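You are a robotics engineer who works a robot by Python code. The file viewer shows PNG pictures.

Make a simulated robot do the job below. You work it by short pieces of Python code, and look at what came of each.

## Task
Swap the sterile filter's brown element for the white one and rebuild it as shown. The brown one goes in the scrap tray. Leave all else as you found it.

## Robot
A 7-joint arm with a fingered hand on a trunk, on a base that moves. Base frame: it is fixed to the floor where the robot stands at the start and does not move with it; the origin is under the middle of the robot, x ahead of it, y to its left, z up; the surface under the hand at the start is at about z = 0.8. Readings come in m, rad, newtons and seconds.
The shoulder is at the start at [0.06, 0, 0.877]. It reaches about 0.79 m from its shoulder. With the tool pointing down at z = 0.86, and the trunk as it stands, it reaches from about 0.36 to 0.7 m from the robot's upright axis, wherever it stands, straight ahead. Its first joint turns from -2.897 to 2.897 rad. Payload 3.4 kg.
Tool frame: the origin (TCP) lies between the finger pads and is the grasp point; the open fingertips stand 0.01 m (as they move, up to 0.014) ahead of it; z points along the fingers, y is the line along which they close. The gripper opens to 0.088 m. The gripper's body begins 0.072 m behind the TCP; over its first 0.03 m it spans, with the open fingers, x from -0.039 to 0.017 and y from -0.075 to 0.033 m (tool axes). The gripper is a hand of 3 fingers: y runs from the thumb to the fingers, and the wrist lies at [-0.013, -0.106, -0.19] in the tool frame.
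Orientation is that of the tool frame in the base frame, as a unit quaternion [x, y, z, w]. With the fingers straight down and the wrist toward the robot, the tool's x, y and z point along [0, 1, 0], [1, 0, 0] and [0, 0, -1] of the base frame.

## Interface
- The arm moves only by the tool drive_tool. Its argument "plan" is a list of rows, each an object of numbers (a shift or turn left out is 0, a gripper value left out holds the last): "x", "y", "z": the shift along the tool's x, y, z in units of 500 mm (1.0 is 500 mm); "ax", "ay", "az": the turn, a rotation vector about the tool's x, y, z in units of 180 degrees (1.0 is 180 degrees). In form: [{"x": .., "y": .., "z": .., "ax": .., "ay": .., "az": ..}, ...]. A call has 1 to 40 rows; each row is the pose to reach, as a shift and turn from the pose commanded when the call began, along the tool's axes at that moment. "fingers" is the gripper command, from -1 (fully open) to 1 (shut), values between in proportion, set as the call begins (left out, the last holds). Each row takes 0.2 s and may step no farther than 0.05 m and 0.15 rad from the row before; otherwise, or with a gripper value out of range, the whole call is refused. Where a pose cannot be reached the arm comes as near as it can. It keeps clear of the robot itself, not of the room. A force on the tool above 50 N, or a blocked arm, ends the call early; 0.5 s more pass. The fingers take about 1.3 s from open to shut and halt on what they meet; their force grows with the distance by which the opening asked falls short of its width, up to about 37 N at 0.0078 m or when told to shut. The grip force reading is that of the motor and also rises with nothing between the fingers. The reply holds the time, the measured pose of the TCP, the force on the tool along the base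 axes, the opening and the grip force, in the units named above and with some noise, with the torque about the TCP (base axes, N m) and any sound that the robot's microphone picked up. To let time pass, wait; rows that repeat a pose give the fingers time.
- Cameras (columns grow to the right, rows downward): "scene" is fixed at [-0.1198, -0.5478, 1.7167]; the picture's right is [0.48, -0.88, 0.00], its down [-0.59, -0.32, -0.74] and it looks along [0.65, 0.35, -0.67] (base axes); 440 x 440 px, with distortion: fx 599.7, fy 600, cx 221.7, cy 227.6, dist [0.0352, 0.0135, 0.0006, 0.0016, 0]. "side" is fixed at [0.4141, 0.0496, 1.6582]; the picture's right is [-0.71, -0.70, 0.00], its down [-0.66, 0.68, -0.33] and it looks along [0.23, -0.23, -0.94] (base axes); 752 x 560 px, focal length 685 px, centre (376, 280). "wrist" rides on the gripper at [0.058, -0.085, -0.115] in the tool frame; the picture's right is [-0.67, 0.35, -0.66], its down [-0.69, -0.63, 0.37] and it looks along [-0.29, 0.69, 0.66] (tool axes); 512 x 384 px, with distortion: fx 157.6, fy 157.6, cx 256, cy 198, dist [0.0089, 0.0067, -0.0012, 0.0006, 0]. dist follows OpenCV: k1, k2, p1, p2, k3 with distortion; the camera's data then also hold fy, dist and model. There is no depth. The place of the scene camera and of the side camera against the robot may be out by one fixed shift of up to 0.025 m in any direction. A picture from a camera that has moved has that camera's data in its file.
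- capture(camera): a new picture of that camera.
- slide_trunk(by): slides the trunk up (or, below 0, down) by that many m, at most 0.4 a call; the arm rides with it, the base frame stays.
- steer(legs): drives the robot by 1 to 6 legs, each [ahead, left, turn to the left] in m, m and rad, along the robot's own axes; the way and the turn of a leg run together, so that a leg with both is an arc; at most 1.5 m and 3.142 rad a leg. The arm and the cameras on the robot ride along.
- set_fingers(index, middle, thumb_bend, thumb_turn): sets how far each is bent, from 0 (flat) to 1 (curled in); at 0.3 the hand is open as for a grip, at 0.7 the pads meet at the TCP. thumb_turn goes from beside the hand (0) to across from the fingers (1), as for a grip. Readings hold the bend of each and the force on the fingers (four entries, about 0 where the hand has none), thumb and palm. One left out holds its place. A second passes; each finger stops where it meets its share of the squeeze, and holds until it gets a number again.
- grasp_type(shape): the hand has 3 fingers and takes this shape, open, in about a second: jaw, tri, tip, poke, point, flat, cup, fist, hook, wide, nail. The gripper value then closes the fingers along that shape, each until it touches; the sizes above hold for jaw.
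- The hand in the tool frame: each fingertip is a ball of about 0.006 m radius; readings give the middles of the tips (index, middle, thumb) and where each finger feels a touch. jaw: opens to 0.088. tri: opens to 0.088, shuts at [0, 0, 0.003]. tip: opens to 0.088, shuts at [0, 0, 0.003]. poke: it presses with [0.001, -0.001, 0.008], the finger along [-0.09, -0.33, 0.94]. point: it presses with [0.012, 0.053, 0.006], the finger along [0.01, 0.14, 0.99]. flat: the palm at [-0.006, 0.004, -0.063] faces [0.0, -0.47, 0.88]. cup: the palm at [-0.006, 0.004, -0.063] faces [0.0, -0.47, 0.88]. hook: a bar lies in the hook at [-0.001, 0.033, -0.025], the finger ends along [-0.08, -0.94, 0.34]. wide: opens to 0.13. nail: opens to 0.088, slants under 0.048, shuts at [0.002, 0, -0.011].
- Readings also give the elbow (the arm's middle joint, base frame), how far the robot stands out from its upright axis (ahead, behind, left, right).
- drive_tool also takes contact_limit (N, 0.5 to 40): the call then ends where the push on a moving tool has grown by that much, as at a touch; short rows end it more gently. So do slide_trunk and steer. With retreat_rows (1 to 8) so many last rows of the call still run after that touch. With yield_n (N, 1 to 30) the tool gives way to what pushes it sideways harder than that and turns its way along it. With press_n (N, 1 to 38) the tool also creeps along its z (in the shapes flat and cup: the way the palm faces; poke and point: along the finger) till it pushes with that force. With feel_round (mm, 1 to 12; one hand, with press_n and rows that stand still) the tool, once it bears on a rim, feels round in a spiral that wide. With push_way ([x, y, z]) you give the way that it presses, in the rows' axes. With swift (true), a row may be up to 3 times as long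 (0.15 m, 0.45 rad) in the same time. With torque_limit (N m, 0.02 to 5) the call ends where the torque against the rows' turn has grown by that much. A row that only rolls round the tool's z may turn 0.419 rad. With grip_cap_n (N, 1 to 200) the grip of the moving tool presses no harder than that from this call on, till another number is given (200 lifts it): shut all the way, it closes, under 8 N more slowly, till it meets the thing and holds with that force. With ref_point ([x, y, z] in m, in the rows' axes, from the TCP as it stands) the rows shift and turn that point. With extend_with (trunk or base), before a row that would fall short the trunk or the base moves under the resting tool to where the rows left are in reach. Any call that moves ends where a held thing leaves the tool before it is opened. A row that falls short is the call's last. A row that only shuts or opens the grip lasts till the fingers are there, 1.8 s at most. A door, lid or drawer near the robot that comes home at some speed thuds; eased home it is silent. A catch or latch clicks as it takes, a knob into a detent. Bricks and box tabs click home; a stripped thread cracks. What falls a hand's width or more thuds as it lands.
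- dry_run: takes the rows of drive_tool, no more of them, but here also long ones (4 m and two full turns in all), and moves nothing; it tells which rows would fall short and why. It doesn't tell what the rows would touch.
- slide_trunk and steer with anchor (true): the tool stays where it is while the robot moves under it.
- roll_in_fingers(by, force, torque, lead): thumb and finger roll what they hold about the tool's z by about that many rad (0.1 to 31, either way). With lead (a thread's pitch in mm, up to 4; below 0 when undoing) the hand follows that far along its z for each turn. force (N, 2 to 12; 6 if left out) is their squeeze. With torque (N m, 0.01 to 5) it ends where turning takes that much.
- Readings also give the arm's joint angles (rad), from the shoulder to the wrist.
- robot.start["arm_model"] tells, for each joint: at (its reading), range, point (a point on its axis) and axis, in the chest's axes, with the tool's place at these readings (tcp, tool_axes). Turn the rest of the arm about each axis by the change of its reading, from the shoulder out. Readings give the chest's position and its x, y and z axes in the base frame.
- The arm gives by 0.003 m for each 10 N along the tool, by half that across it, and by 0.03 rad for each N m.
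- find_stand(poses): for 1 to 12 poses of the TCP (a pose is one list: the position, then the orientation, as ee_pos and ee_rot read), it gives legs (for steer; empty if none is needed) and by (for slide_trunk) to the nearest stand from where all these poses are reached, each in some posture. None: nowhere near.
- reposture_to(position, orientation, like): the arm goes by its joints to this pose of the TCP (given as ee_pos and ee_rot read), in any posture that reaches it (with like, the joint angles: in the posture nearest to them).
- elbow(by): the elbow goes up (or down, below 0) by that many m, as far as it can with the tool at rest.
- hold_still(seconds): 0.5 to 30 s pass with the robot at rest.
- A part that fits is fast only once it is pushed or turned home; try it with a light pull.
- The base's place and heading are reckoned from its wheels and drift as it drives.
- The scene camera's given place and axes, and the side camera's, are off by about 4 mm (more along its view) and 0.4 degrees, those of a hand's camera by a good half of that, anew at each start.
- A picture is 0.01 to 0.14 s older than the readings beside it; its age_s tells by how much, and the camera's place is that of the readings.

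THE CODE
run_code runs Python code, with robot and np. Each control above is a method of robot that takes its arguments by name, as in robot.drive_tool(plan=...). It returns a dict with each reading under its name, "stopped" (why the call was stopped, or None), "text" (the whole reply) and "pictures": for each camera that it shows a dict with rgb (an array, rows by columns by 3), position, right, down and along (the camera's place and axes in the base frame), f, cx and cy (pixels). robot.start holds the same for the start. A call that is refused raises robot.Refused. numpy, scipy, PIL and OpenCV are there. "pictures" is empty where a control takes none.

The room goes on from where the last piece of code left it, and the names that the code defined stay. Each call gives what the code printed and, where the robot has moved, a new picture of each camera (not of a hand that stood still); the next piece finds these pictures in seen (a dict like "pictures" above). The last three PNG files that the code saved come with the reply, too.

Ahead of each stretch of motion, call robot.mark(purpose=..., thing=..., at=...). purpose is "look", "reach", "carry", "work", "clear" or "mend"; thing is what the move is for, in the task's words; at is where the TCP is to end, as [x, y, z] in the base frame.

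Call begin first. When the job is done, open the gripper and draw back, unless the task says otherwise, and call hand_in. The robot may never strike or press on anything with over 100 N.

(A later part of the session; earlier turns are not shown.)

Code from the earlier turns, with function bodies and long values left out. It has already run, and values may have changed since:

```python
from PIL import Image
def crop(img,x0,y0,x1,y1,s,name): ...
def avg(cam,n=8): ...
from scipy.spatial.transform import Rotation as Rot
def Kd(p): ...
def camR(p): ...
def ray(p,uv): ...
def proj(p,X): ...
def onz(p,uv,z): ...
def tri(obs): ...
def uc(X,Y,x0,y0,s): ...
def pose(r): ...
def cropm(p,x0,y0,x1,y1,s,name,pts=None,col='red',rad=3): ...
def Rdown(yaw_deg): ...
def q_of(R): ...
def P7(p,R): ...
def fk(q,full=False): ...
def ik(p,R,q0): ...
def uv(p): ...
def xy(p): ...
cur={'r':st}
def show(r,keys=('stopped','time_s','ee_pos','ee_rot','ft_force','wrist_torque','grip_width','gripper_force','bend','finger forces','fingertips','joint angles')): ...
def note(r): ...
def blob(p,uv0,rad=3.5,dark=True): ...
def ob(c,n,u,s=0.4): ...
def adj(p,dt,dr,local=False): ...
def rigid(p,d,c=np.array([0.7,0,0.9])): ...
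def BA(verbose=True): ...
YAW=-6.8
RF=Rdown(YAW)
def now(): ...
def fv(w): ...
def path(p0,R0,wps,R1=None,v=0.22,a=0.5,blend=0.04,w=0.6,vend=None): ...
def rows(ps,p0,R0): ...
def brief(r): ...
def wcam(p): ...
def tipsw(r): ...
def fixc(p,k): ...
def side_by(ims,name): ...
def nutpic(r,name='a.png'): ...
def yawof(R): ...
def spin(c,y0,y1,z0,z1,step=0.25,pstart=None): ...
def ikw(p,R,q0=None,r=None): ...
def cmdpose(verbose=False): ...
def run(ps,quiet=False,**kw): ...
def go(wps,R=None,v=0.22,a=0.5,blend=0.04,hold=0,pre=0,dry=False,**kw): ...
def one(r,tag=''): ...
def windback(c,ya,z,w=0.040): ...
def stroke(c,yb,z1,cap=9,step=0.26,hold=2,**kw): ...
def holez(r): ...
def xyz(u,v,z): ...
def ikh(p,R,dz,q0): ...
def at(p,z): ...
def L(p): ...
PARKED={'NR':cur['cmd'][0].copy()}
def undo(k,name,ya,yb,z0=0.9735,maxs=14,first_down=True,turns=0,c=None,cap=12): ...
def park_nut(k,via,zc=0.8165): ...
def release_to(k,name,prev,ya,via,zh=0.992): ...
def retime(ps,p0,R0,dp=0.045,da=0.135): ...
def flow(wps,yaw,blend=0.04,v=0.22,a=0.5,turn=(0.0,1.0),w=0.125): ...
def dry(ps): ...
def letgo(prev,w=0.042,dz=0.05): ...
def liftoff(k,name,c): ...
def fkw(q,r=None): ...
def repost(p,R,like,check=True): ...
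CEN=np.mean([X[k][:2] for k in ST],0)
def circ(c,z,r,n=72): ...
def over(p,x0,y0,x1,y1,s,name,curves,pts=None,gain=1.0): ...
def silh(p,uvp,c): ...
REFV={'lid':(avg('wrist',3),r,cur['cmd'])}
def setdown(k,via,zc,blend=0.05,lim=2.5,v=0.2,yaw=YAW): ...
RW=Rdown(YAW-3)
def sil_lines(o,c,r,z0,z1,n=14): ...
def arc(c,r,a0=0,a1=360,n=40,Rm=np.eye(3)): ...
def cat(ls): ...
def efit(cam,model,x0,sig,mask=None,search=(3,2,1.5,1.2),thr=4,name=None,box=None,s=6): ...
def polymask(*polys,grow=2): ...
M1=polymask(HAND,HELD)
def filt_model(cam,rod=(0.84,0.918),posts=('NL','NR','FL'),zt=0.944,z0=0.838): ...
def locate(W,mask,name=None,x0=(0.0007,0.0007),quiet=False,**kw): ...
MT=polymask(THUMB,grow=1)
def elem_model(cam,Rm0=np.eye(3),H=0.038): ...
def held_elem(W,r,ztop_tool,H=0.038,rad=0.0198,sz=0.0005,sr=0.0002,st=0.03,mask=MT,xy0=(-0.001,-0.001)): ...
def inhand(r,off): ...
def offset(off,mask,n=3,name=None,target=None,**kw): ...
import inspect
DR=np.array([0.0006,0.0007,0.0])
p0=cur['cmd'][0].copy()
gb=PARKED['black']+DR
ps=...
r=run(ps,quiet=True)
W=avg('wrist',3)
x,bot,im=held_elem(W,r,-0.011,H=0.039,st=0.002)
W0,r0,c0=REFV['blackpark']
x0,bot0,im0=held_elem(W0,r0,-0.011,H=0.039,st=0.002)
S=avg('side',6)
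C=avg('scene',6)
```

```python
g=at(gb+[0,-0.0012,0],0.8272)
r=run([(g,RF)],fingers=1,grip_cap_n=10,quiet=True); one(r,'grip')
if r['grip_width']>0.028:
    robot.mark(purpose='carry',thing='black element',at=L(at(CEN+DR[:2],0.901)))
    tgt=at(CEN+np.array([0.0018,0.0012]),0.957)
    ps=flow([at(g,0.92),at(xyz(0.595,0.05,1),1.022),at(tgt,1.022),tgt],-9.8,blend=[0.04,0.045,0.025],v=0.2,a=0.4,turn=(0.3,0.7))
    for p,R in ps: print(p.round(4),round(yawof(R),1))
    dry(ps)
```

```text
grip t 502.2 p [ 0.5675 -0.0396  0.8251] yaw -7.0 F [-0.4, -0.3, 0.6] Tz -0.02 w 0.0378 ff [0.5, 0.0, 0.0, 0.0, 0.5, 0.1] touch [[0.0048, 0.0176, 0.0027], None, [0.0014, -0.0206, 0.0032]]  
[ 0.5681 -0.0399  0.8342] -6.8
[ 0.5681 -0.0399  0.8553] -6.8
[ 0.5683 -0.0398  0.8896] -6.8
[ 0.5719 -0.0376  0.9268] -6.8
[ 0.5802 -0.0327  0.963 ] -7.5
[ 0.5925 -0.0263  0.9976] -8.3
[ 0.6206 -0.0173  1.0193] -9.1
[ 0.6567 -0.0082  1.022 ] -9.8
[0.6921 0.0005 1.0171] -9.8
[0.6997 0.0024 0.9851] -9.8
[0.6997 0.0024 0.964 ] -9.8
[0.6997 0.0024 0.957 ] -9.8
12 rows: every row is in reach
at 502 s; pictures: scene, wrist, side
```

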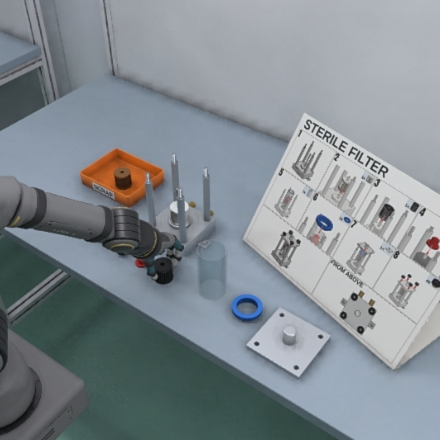

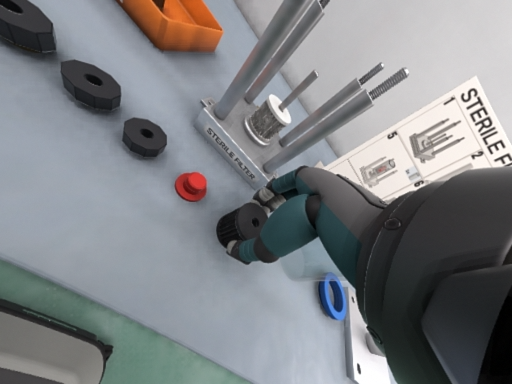

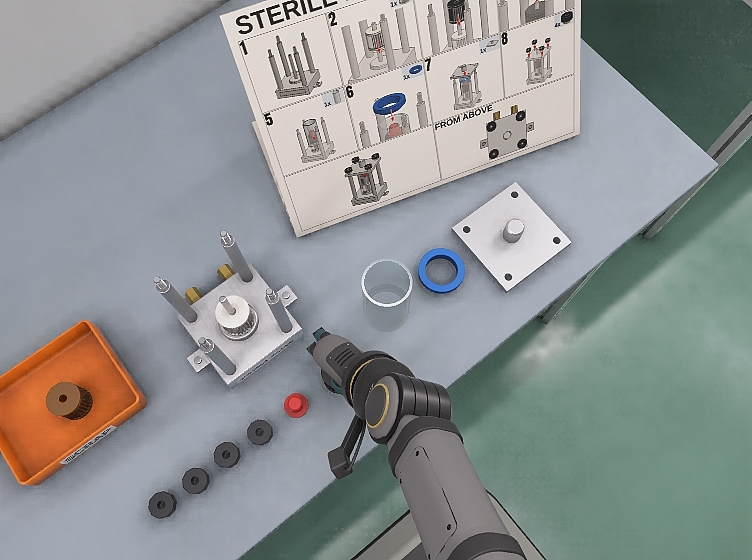

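```python
q=robot.capture(camera='wrist'); print(q['text'][:900]); print(q.keys())
```

```text
taken
dict_keys(['stopped', 'text', 'taken', 'pictures'])
at 502 s; pictures: none, as the robot has not moved
```

```python
r=run([cur['cmd']],quiet=True); one(r,'grip')
if r['finger forces'][4]>5:
    r=run(ps,quiet=True); one(r,'carry'); print(r['joint angles'])
    W=avg('wrist',4)
    x,bot,im=held_elem(W,r,-0.0125,H=0.039)
    f=locate(W,M1,'b.png'); im.save('a.png')
    print('err mm',((CEN+f[:2]-bot[:2])*1000).round(2))
    Image.fromarray(W['rgb']).resize((1024,768),Image.LANCZOS).save('c.png')
```

```text
grip t 503.1 p [ 0.5676 -0.0397  0.8253] yaw -7.0 F [0.04, -0.02, 0.4] Tz 0.02 w 0.0317 ff [4.9, 1.9, 0.0, 0.0, 6.9, 0.1] touch [[0.0051, 0.0178, 0.0026], [-0.0065, 0.017, 0.0035], [0.0004, -0.0198, 0.0024]]  
carry t 506.0 p [0.6999 0.0005 0.9566] yaw -9.8 F [-0.2, -0.4, -1.1] Tz -0.01 w 0.0315 ff [6.7, 2.4, 0.0, 0.0, 9.1, 0.0] touch [[0.004, 0.0182, 0.0027], [-0.0077, 0.0168, 0.0028], [-0.0001, -0.0197, 0.0013]]  
[0.696, 0.223, 0.733, 1.604, -0.251, 0.731, 0.164]
top [0.6986 0.0028 0.9668] tool [  2.01  -1.7  -10.16] tilt [-0.019  0.004] r [0.0198 0.0043] bottom [0.6984 0.002  0.9278] +- [0.64 0.58 0.89] res 0.09 n 50
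filter shift [-0.19  2.2 ] yaw 0.0024 rp 0.0073 +- [0.08 0.07] res 0.08 n 126
err mm [-0.65  1.36]
at 506 s; pictures: scene, wrist, side, b.png, a.png, c.png
```

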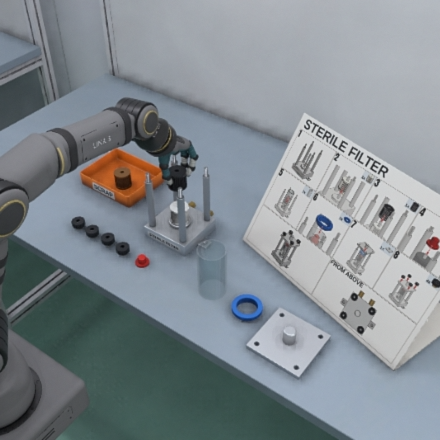

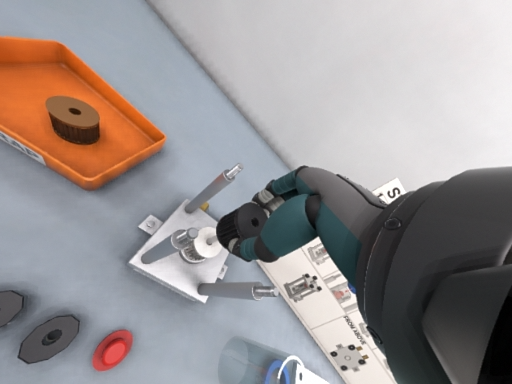

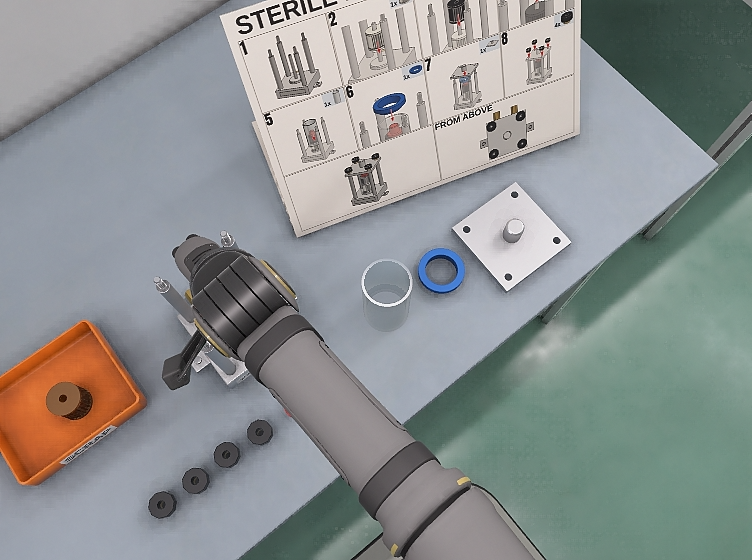

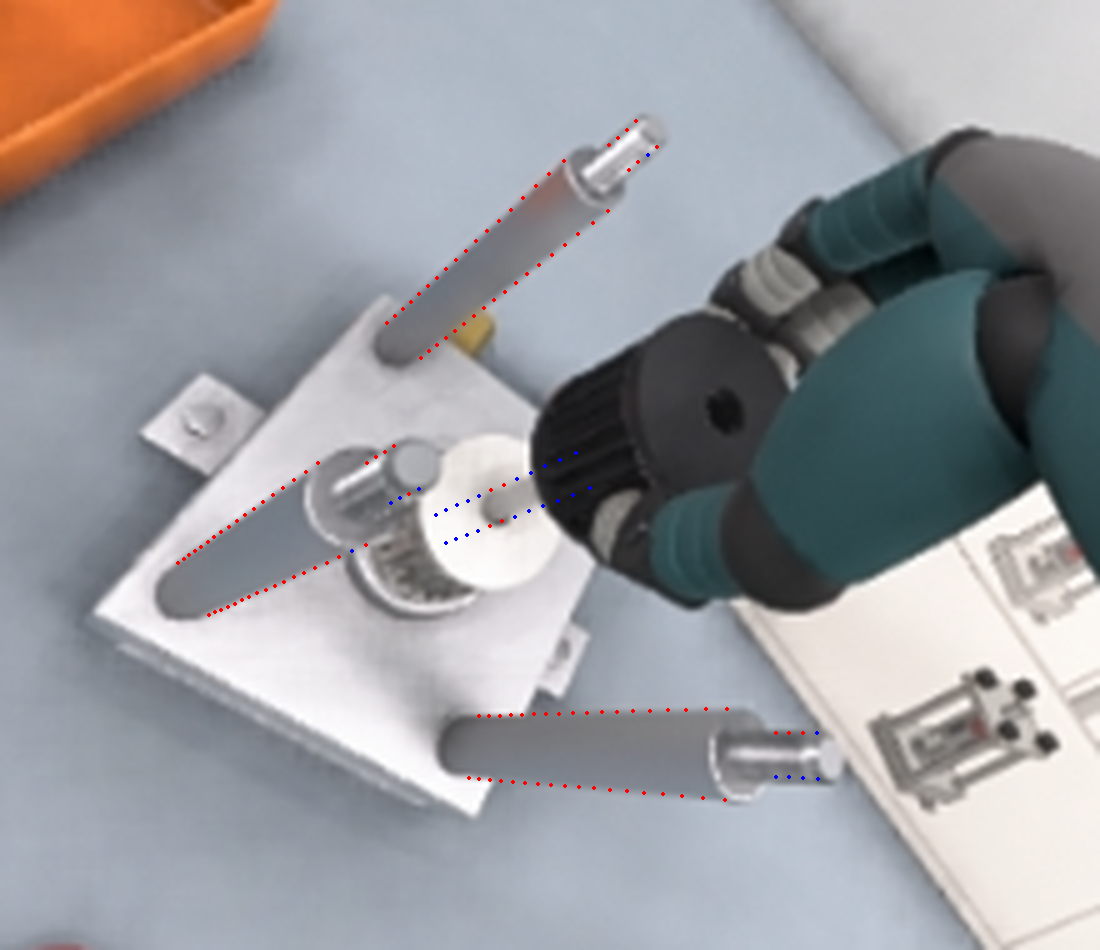

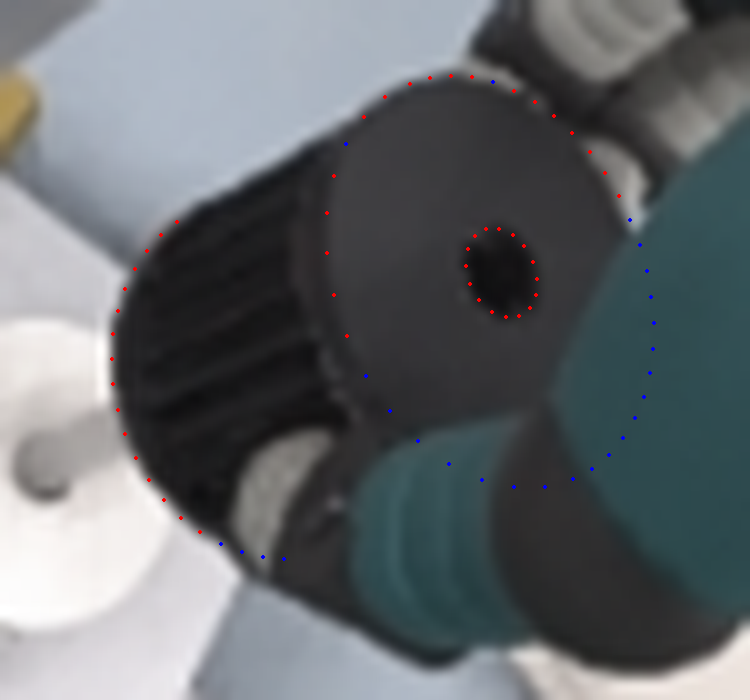

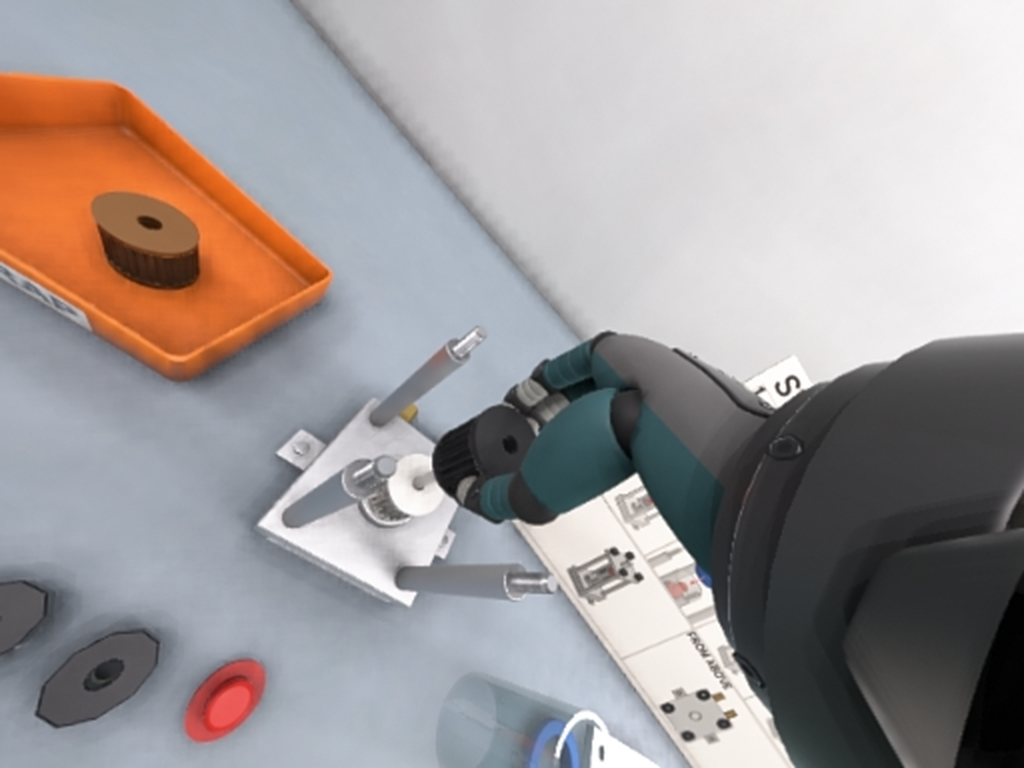

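```python
c=np.array([0.6993,0.0022])
r=go([at(c,0.9545),at(c,0.895)],R=RW,v=0.025,a=0.1,blend=0.001,contact_limit=3,quiet=True); one(r,'insert'); print(cur['cmd'][0])
W=avg('wrist',3); x,bot,im=held_elem(W,r,-0.011,H=0.039); im.save('a.png')
```

```text
insert t 509.4 p [0.7005 0.0019 0.9017] yaw -9.8 F [-0.2, -1.7, 1.2] Tz 0.02 w 0.0311 ff [7.0, 3.7, 0.0, 0.0, 9.5, 0.1] touch [[0.0052, 0.0183, 0.0032], [-0.0072, 0.0168, 0.0022], [-0.0014, -0.0204, 0.0024]] stopped in row 14: the force on the tool changed by as much as was asked; the commanded pose now lies on the row's line, as far along as the tool got 
[0.6992 0.002  0.9018]
top [0.6982 0.003  0.9127] tool [  0.64  -2.35 -11.  ] tilt [ 0.038 -0.036] r [0.0201 0.0047] bottom [0.6997 0.0044 0.8737] +- [0.38 0.37 0.5 ] res 0.24 n 41
at 509 s; pictures: scene, wrist, side, a.png
```

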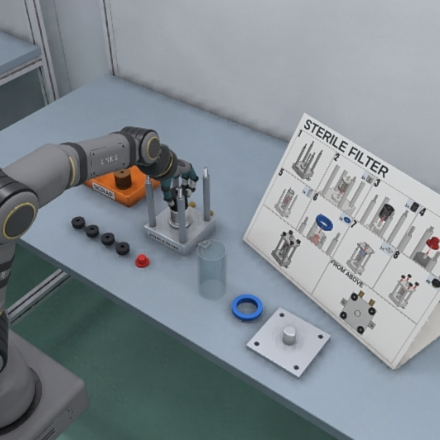

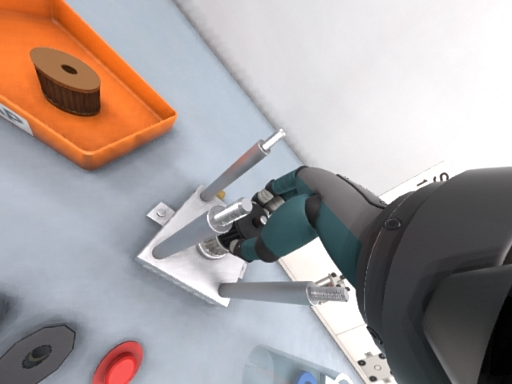

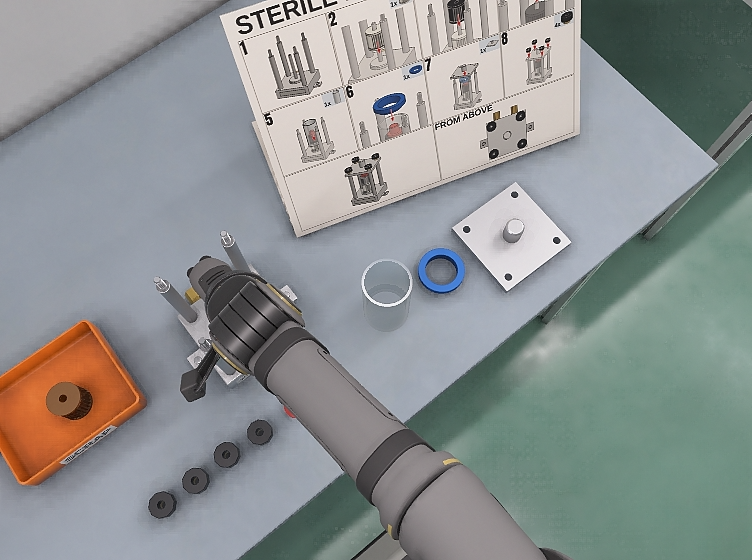

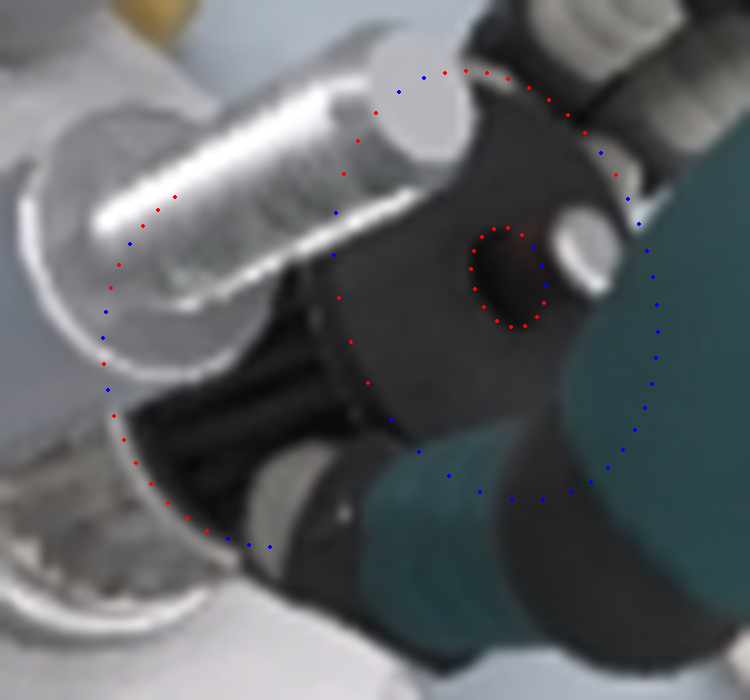

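```python
p0=cur['cmd'][0].copy()
robot.mark(purpose='clear',thing='black element',at=L(at(p0,1.0)))
r=run([cur['cmd']],fingers=fv(0.052),quiet=True); one(r,'open')
gc=at(PARKED['cap']+[0.0004,0.0,0],0.816)
ps=flow([at(p0,1.01),at(gc+[0.02,0,0],1.01),at(gc,0.92),gc],YAW,blend=[0.025,0.05,0.04],v=0.2,a=0.4,turn=(0.3,0.7))
for p,R in ps: print(p.round(4),round(yawof(R),1))
if dry(ps) and r['grip_width']>0.047:
    robot.mark(purpose='reach',thing='red cap',at=L(gc))
    r=run(ps,quiet=True); one(r,'reach'); print(r['joint angles'])
    W=avg('wrist',3); W0,r0,c0=REFV['cappark']; print(pose(r0)[0],r0['touch'],r0['grip_width'])
    side_by([cropm(W,215,195,280,260,11,None),cropm(W0,215,195,280,260,11,None)],'a.png')
    S=avg('side',6); C=avg('scene',6)
    side_by([over(fixc(S,'S'),150,220,330,430,4,None,[circ(CEN,0.912,0.0198)]),over(fixc(C,'C'),130,160,225,280,7,None,[circ(CEN,0.912,0.0198)])],'b.png')
```

```text
open t 510.8 p [0.7001 0.0022 0.8995] yaw -9.8 F [0.36, -0.94, 0.71] Tz -0.01 w 0.0511 ff [0.0, 0.0, 0.1, 0.0, 0.0, 0.0] touch None  
[0.6992 0.002  0.9087] -9.8
[0.6992 0.002  0.9293] -9.8
[0.6992 0.002  0.9631] -9.8
[0.696  0.0026 0.9997] -9.8
[0.6631 0.009  1.01  ] -9.4
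[0.6268 0.0159 1.0073] -8.7
[0.5978 0.0206 0.9862] -8.0
[0.5864 0.0214 0.9511] -7.2
[0.581  0.0214 0.9144] -6.8
[0.5794 0.0214 0.8773] -6.8
[0.5794 0.0214 0.8436] -6.8
[0.5794 0.0214 0.8229] -6.8
[0.5794 0.0214 0.816 ] -6.8
13 rows: every row is in reach
reach t 513.8 p [0.5805 0.0189 0.8143] yaw -7.0 F [-0.4, -0.2, -0.6] Tz -0.02 w 0.0512 ff [0.0, 0.0, 0.0, 0.0, 0.0, 0.0] touch None  
[0.735, -0.091, 0.635, 2.377, 0.49, 0.211, -0.527]
[0.5798 0.0204 0.8158] [[0.0028, 0.0087, 0.0023], [-0.0072, 0.0073, 0.0031], [-0.0002, -0.008, 0.003]] 0.0108
at 514 s; pictures: scene, wrist, side, a.png, b.png
```

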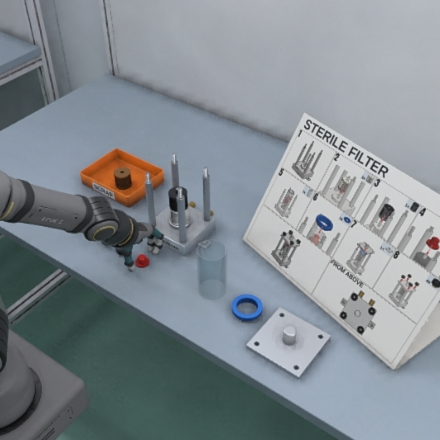

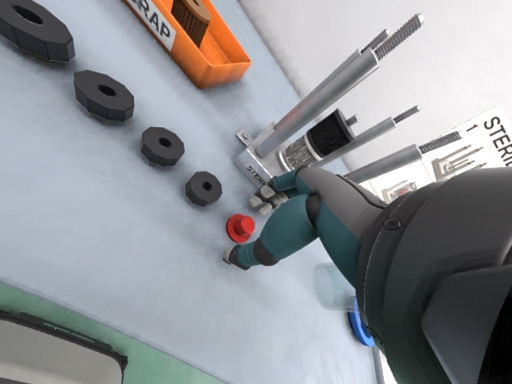

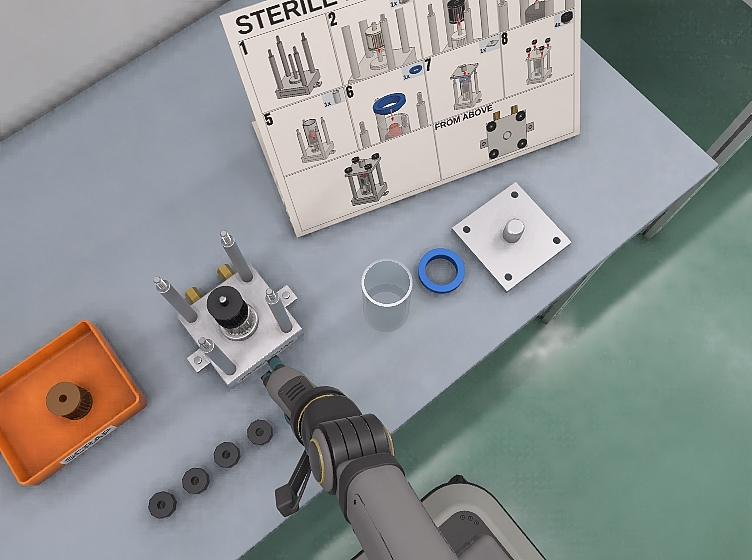

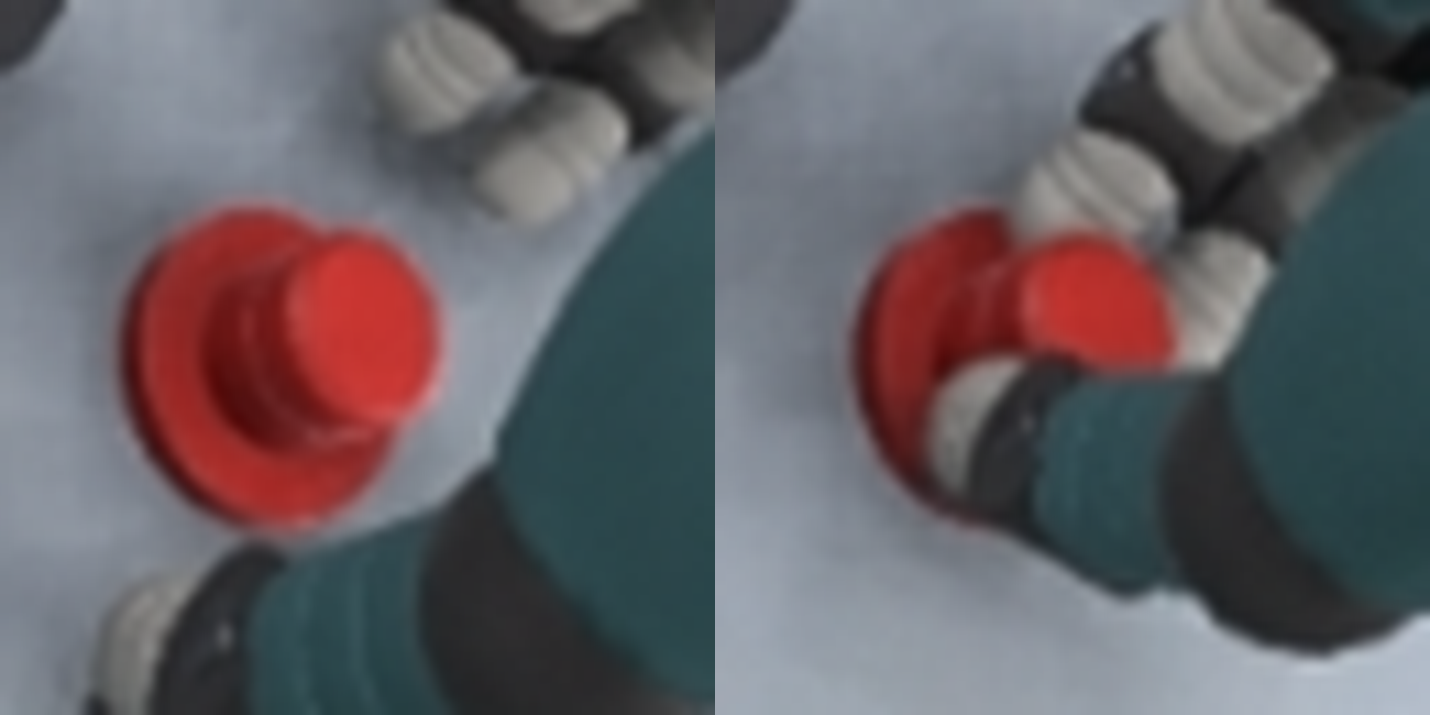

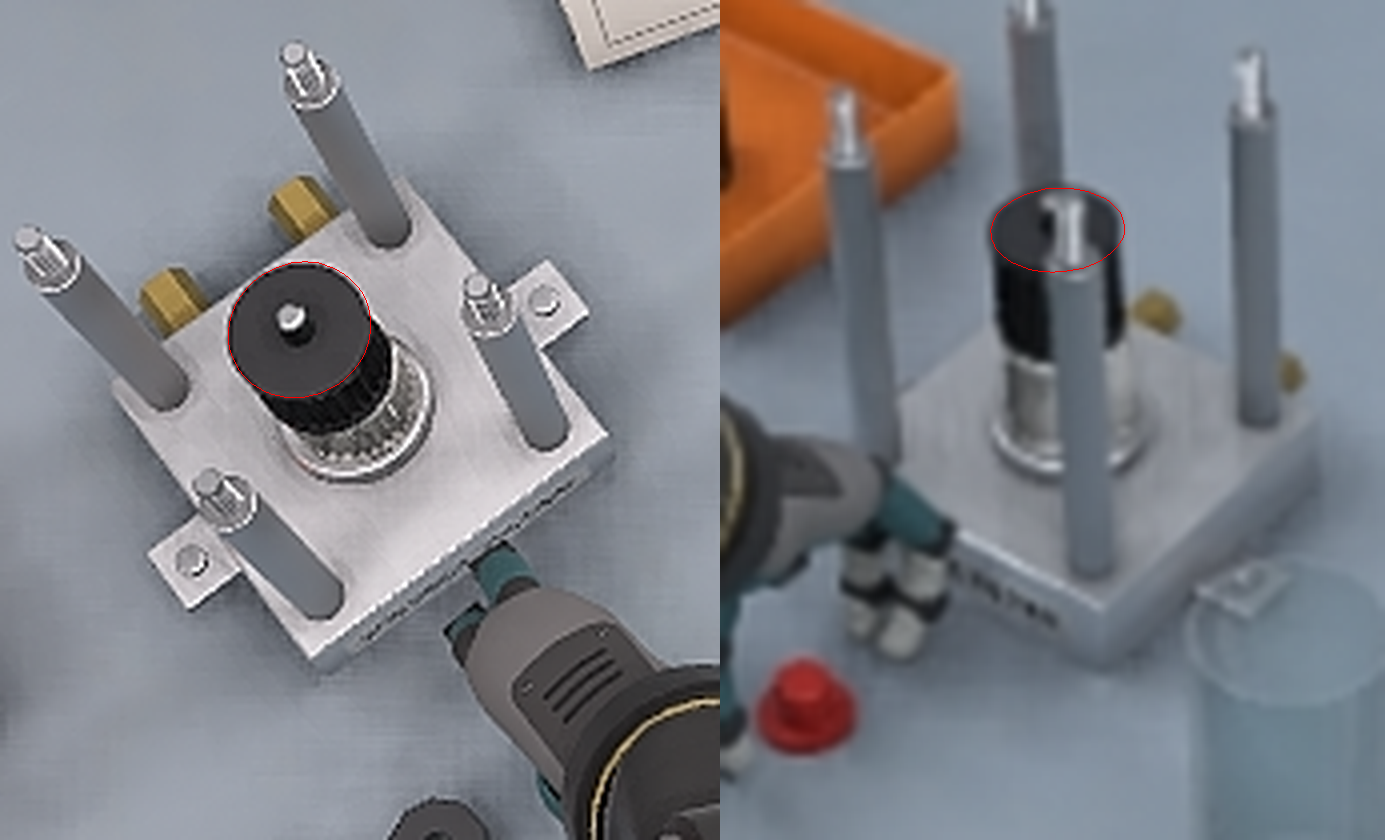

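```python
def cap_model(cam,H=0.019,tf=0.004):
    def m(x):
        Rm=Rot.from_rotvec([x[3],x[4],0]).as_matrix(); c=np.array(x[:3]); d=np.array(cam['position'])-c; a=np.degrees(np.arctan2(d[1],d[0]))
        return cat([arc(c,x[5],0,360,24,Rm),arc(c-Rm[:,2]*x[7],x[6],a-75,a+75,20,Rm),arc(c-Rm[:,2]*(x[7]-x[8]),x[6],a+90,a+130,6,Rm),arc(c-Rm[:,2]*(x[7]-x[8]),x[6],a-130,a-90,6,Rm)])
    return m
cam=wcam(W)
x,sd,md,n,im=efit(cam,cap_model(cam),[0.5785,0.021,0.8185,0,0,0.0088,0.015,0.019,0.004],[0.004,0.004,0.0003,0.001,0.001,0.001,0.001,0.0003,0.001],None,box=(215,195,280,260),s=11,thr=3)
im.save('a.png'); print(x.round(4),sd.round(4),md,n); p,R=pose(r); print('tool',R.T@(x[:3]-p)); CAPX=x.copy()
f=locate(W,M1,'b.png',rod=None)
```

```text
[ 0.5762  0.022   0.8185 -0.0001  0.      0.0085  0.0145  0.0167  0.004 ] [0.0002 0.0002 0.0003 0.001  0.001  0.0001 0.0001 0.0003 0.0006] 0.050756655259156375 54
tool [ 0.0026 -0.0046 -0.0042]
filter shift [-2.23  0.2 ] yaw 0.0013 rp 0.0074 +- [0.21 0.08] res 0.15 n 106
at 514 s; pictures: a.png, b.png
```

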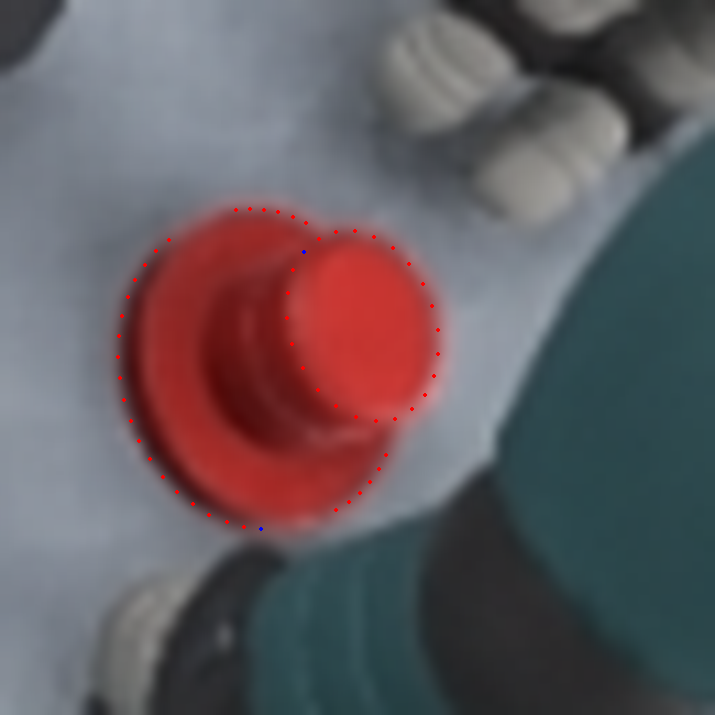

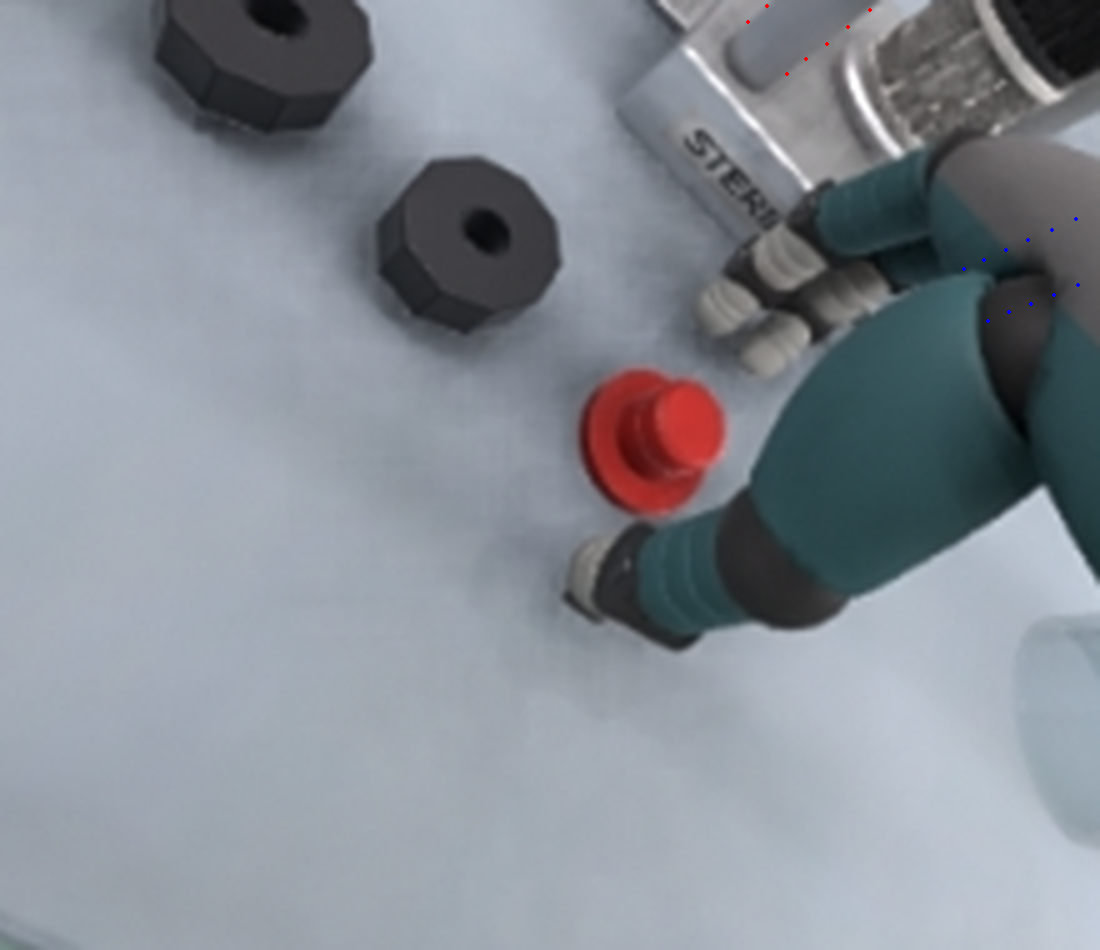

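```python
g=np.array([0.578,0.0222,0.8158])
r=run([(g,RF)]*5,fingers=1,grip_cap_n=12,quiet=True); one(r,'grip')
W=avg('wrist',3); cam=wcam(W); p,R=pose(r)
x,sd,md,n,im=efit(cam,cap_model(cam),list(p+R@[-0.001,0,-0.001])+[0,0,0.00865,0.0148,0.017,0.004],[0.003,0.003,0.001,0.001,0.001,0.0001,0.0001,0.0001,0.0001],MT,box=(215,195,280,260),s=11,thr=3)
print(x.round(4),'tool',R.T@(x[:3]-p)); side_by([im,cropm(W0,215,195,280,260,11,None)],'a.png')
```

```text
grip t 515.5 p [0.579  0.022  0.8158] yaw -7.0 F [0.07, 0.02, 0.05] Tz 0.01 w 0.01 ff [1.4, 0.6, 0.0, 0.1, 1.7, 0.0] touch [[0.0024, 0.0058, 0.0041], [-0.007, 0.0051, 0.0029], [-0.0001, -0.01, 0.0034]]  
[ 0.5773  0.0215  0.8164 -0.      0.      0.0086  0.0148  0.017   0.004 ] tool [-0.0006 -0.0016 -0.0006]
at 515 s; pictures: scene, wrist, side, a.png
```

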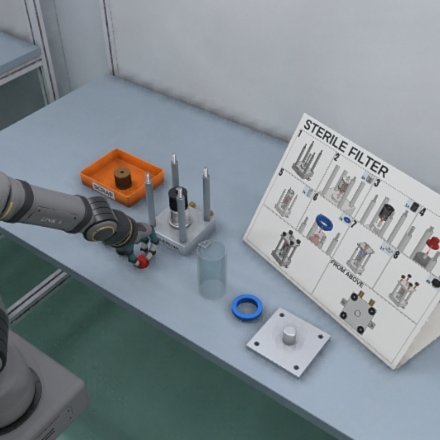

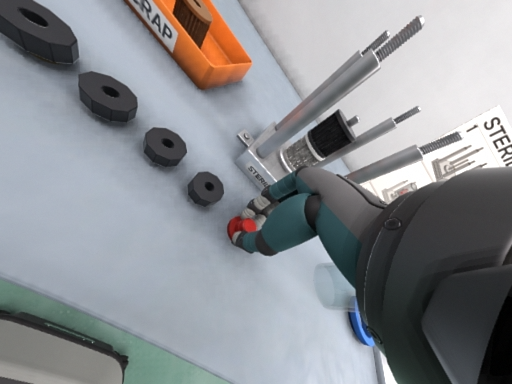

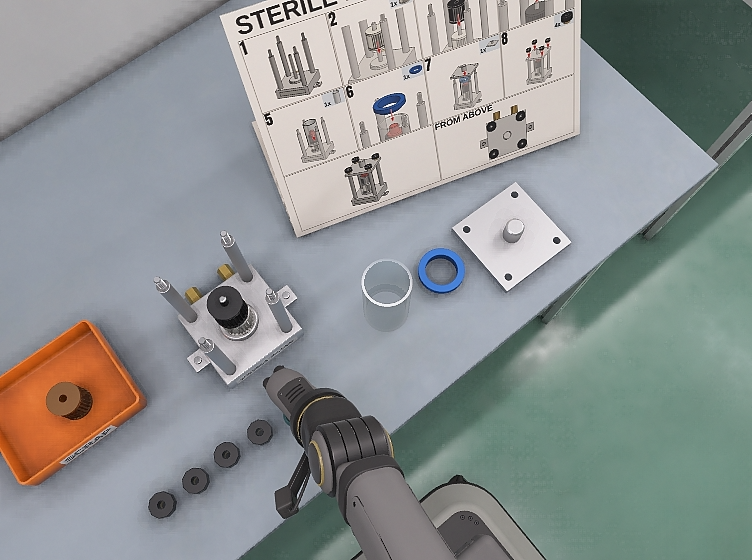

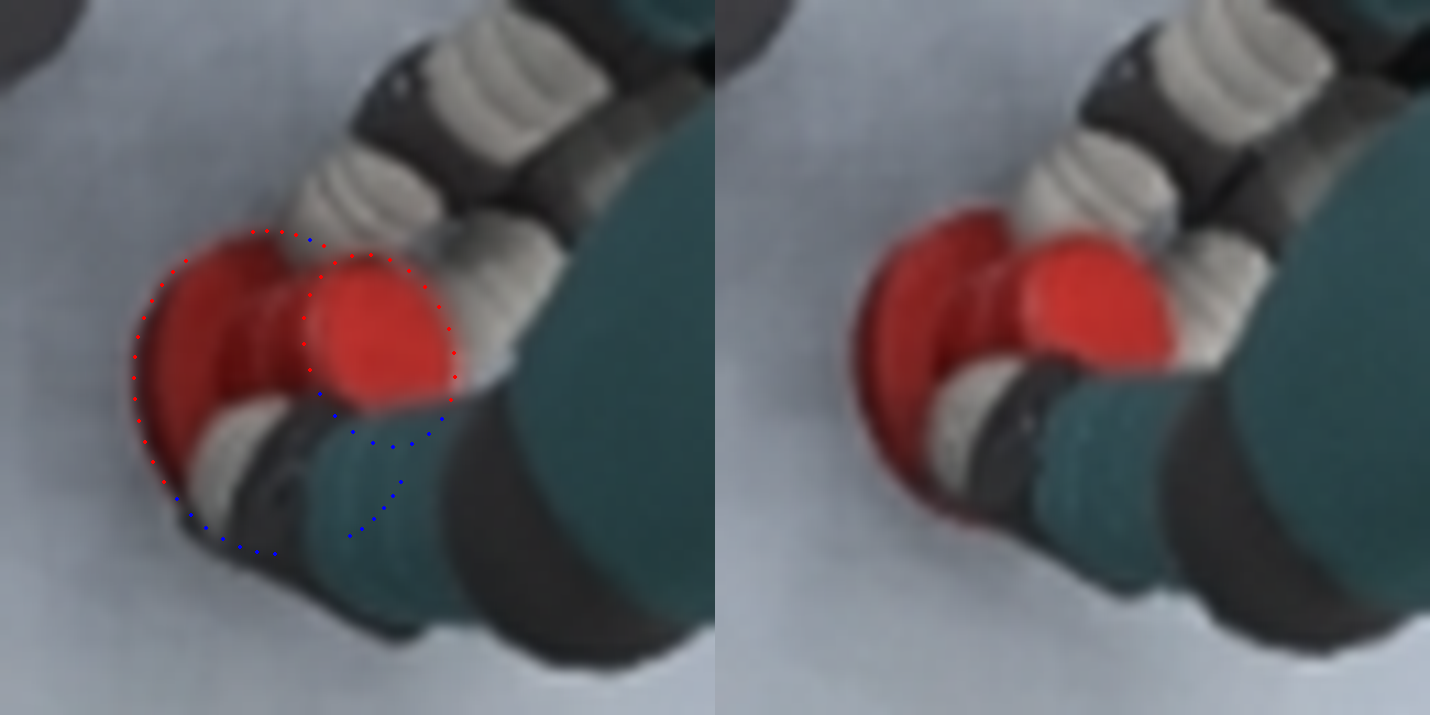

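```python
robot.mark(purpose='carry',thing='red cap',at=[0.6995,0.0023,0.9285])
tgt=np.array([0.6996,0.0023,0.9445])
ps=flow([at(g,0.92),at(g+[0.02,0,0],1.012),at(tgt,1.012),tgt],YAW,blend=[0.04,0.045,0.025],v=0.2,a=0.4)
ps=[cur['cmd']]+ps
for p,R in ps: print(p.round(4),end=' ')
if dry(ps):
    r=run(ps,quiet=True); one(r,'carry'); print(r['joint angles'])
    W=avg('wrist',4); cam=wcam(W); p,R=pose(r)
    x,sd,md,n,im=efit(cam,cap_model(cam),list(p+R@[-0.001,-0.001,-0.0006])+[0,0,0.00865,0.0148,0.017,0.004],[0.003,0.003,0.0007,0.03,0.03,0.0001,0.0001,0.0001,0.0001],MT,box=(205,195,280,260),s=11,thr=3)
    print(x.round(4),sd.round(4),'tool',R.T@(x[:3]-p)); im.save('a.png')
    f=locate(W,M1,'b.png',rod=None)
    bot=x[:3]-Rot.from_rotvec([x[3],x[4],0]).as_matrix()[:,2]*0.017
    print('bottom',bot,'err mm',((CEN+f[:2]-bot[:2])*1000).round(2))
```

```text
[0.578  0.0222 0.8158] [0.578  0.0222 0.8227] [0.578  0.0222 0.8435] [0.578  0.0222 0.8774] [0.5796 0.0222 0.9146] [0.5849 0.0222 0.9514] [0.5953 0.0217 0.987 ] [0.6232 0.0171 1.0095] [0.6596 0.0101 1.012 ] [0.6942 0.0034 1.0049] [0.6996 0.0023 0.9722] [0.6996 0.0023 0.9514] [0.6996 0.0023 0.9445] 13 rows: every row is in reach
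carry t 518.7 p [0.7009 0.0022 0.9447] yaw -7.0 F [-0.1, 0.8, -0.9] Tz 0.0 w 0.0079 ff [5.8, 4.9, 0.1, 0.0, 9.8, 0.0] touch [[0.0028, 0.0037, 0.0039], [-0.0077, 0.0069, 0.0029], [-0.0006, -0.0082, 0.0029]]  
[0.759, 0.25, 0.798, 1.627, -0.248, 0.698, 0.105]
[ 0.7017  0.0036  0.9452 -0.0205  0.0037  0.0087  0.0148  0.017   0.004 ] [0.0005 0.0004 0.0007 0.0182 0.0245 0.0001 0.0001 0.0001 0.0001] tool [ 0.0015  0.0006 -0.0005]
filter shift [0.95 0.31] yaw 0.0039 rp 0.0073 +- [0.08 0.07] res 0.08 n 120
bottom [0.7016 0.0032 0.9282] err mm [-2.78 -1.73]
at 519 s; pictures: scene, wrist, side, a.png, b.png
```

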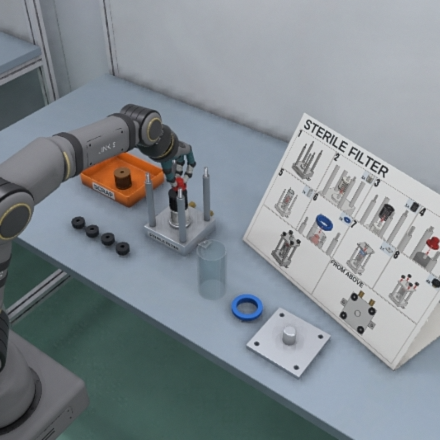

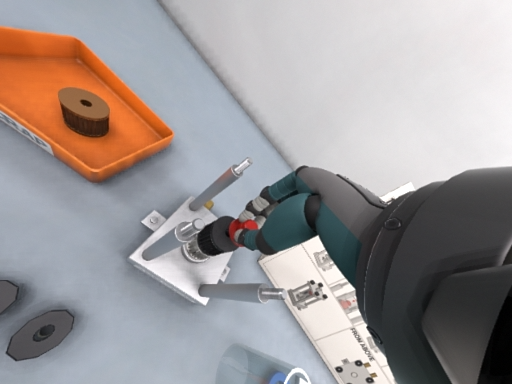

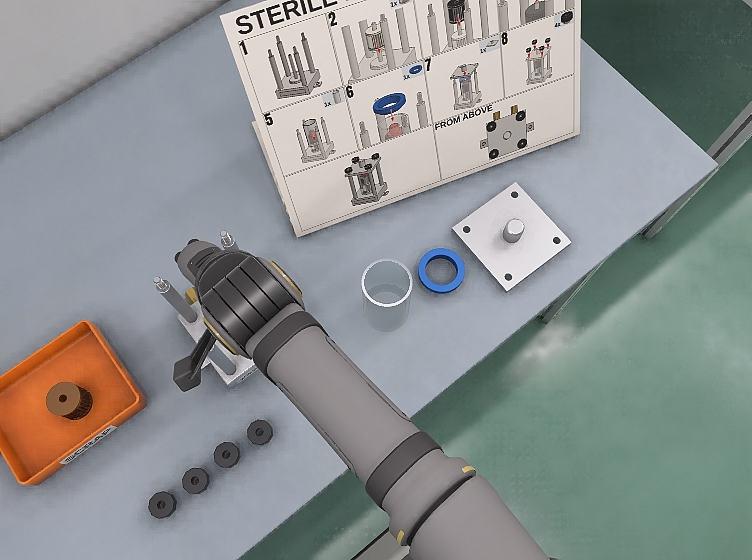

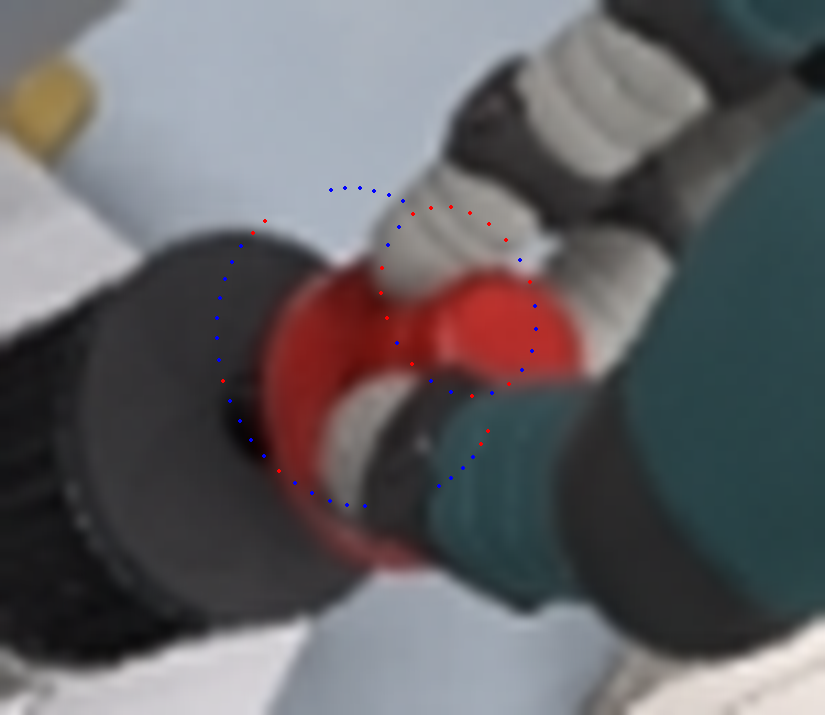

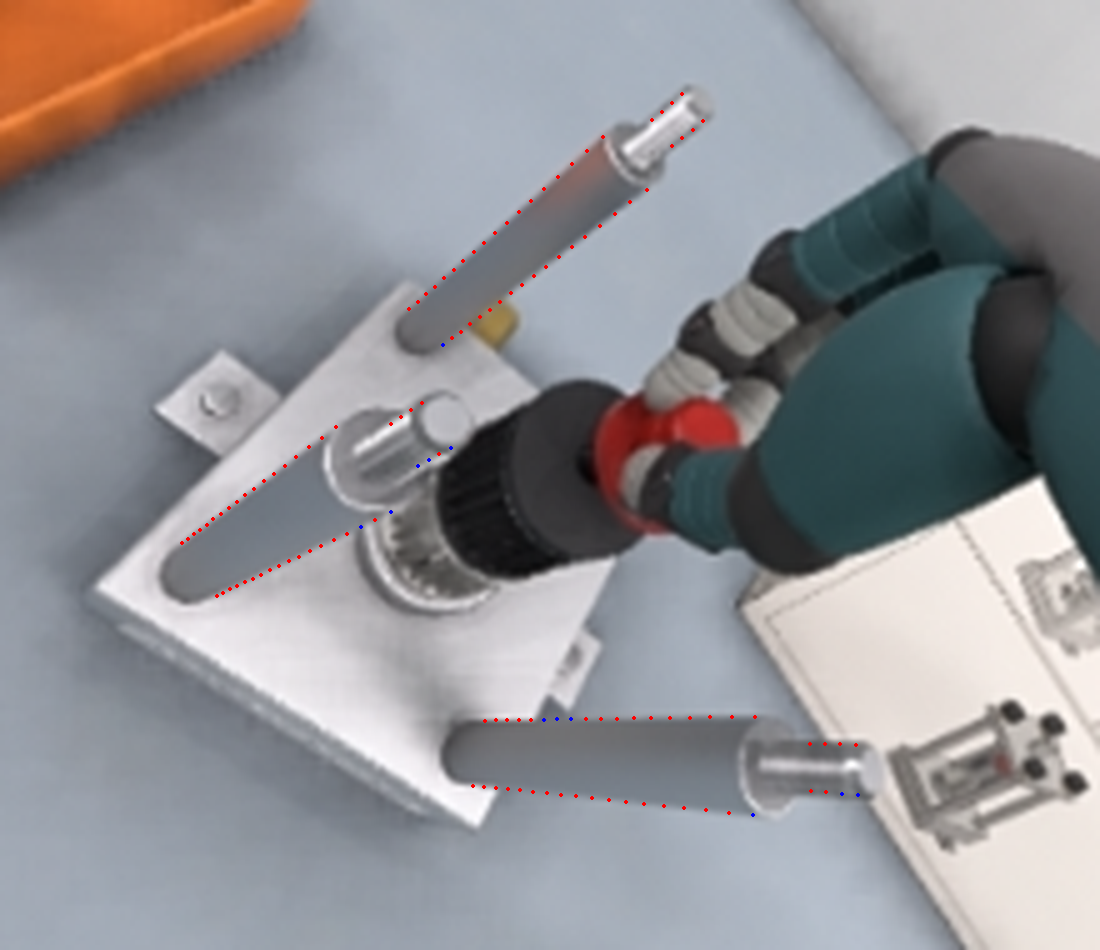

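```python
def redcam(cam):
    a=cam['rgb'].astype(float); red=(a[...,0]-0.5*(a[...,1]+a[...,2]))
    q=dict(cam); q['rgb']=np.clip(np.stack([red*1.2+20]*3,-1)*0.7+a*0.3,0,255).astype(np.uint8); return q
ims=[]
for cm in (cam,redcam(cam)):
    x,sd,md,n,im=efit(cm,cap_model(cam),list(p+R@[-0.0035,-0.001,-0.0004])+[0,0,0.00865,0.0148,0.017,0.004],[0.003,0.003,0.0007,0.06,0.06,0.0001,0.0001,0.0001,0.0001],None,search=(1.5,1.2,1.0),box=(215,205,270,255),s=13,thr=3)
    bot=x[:3]-Rot.from_rotvec([x[3],x[4],0]).as_matrix()[:,2]*0.017
    print(x.round(4),sd.round(4),'tool',R.T@(x[:3]-p),md,n,'bottom',bot,'err mm',((CEN+f[:2]-bot[:2])*1000).round(2)); ims.append(im)
side_by(ims,'a.png'); print(r['fingertips'])
S=avg('scene',10); over(fixc(S,'C'),160,165,200,215,20,'b.png',[circ(bot,bot[2],0.0148),circ(x,x[2],0.0087)])
```

```text
[ 0.6981 -0.0026  0.945  -0.0048 -0.2146  0.0091  0.0148  0.017   0.004 ] [0.0005 0.0005 0.0007 0.0262 0.0164 0.0002 0.0001 0.0001 0.0001] tool [-0.0051 -0.0022 -0.0003] 0.1185256451216784 28 bottom [ 0.7017 -0.0026  0.9284] err mm [-2.84  4.15]
[ 0.6993 -0.003   0.9452 -0.0379 -0.0018  0.0084  0.0148  0.017   0.004 ] [0.0005 0.0004 0.0007 0.0234 0.0291 0.0002 0.0001 0.0001 0.0001] tool [-0.0053 -0.001  -0.0005] 0.12088589912924592 28 bottom [ 0.6993 -0.0036  0.9282] err mm [-0.43  5.14]
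[[0.0058, 0.0063, 0.0027], [-0.0098, 0.0103, 0.0035], [0.0001, -0.0129, 0.0019]]
at 519 s; pictures: a.png, b.png
```

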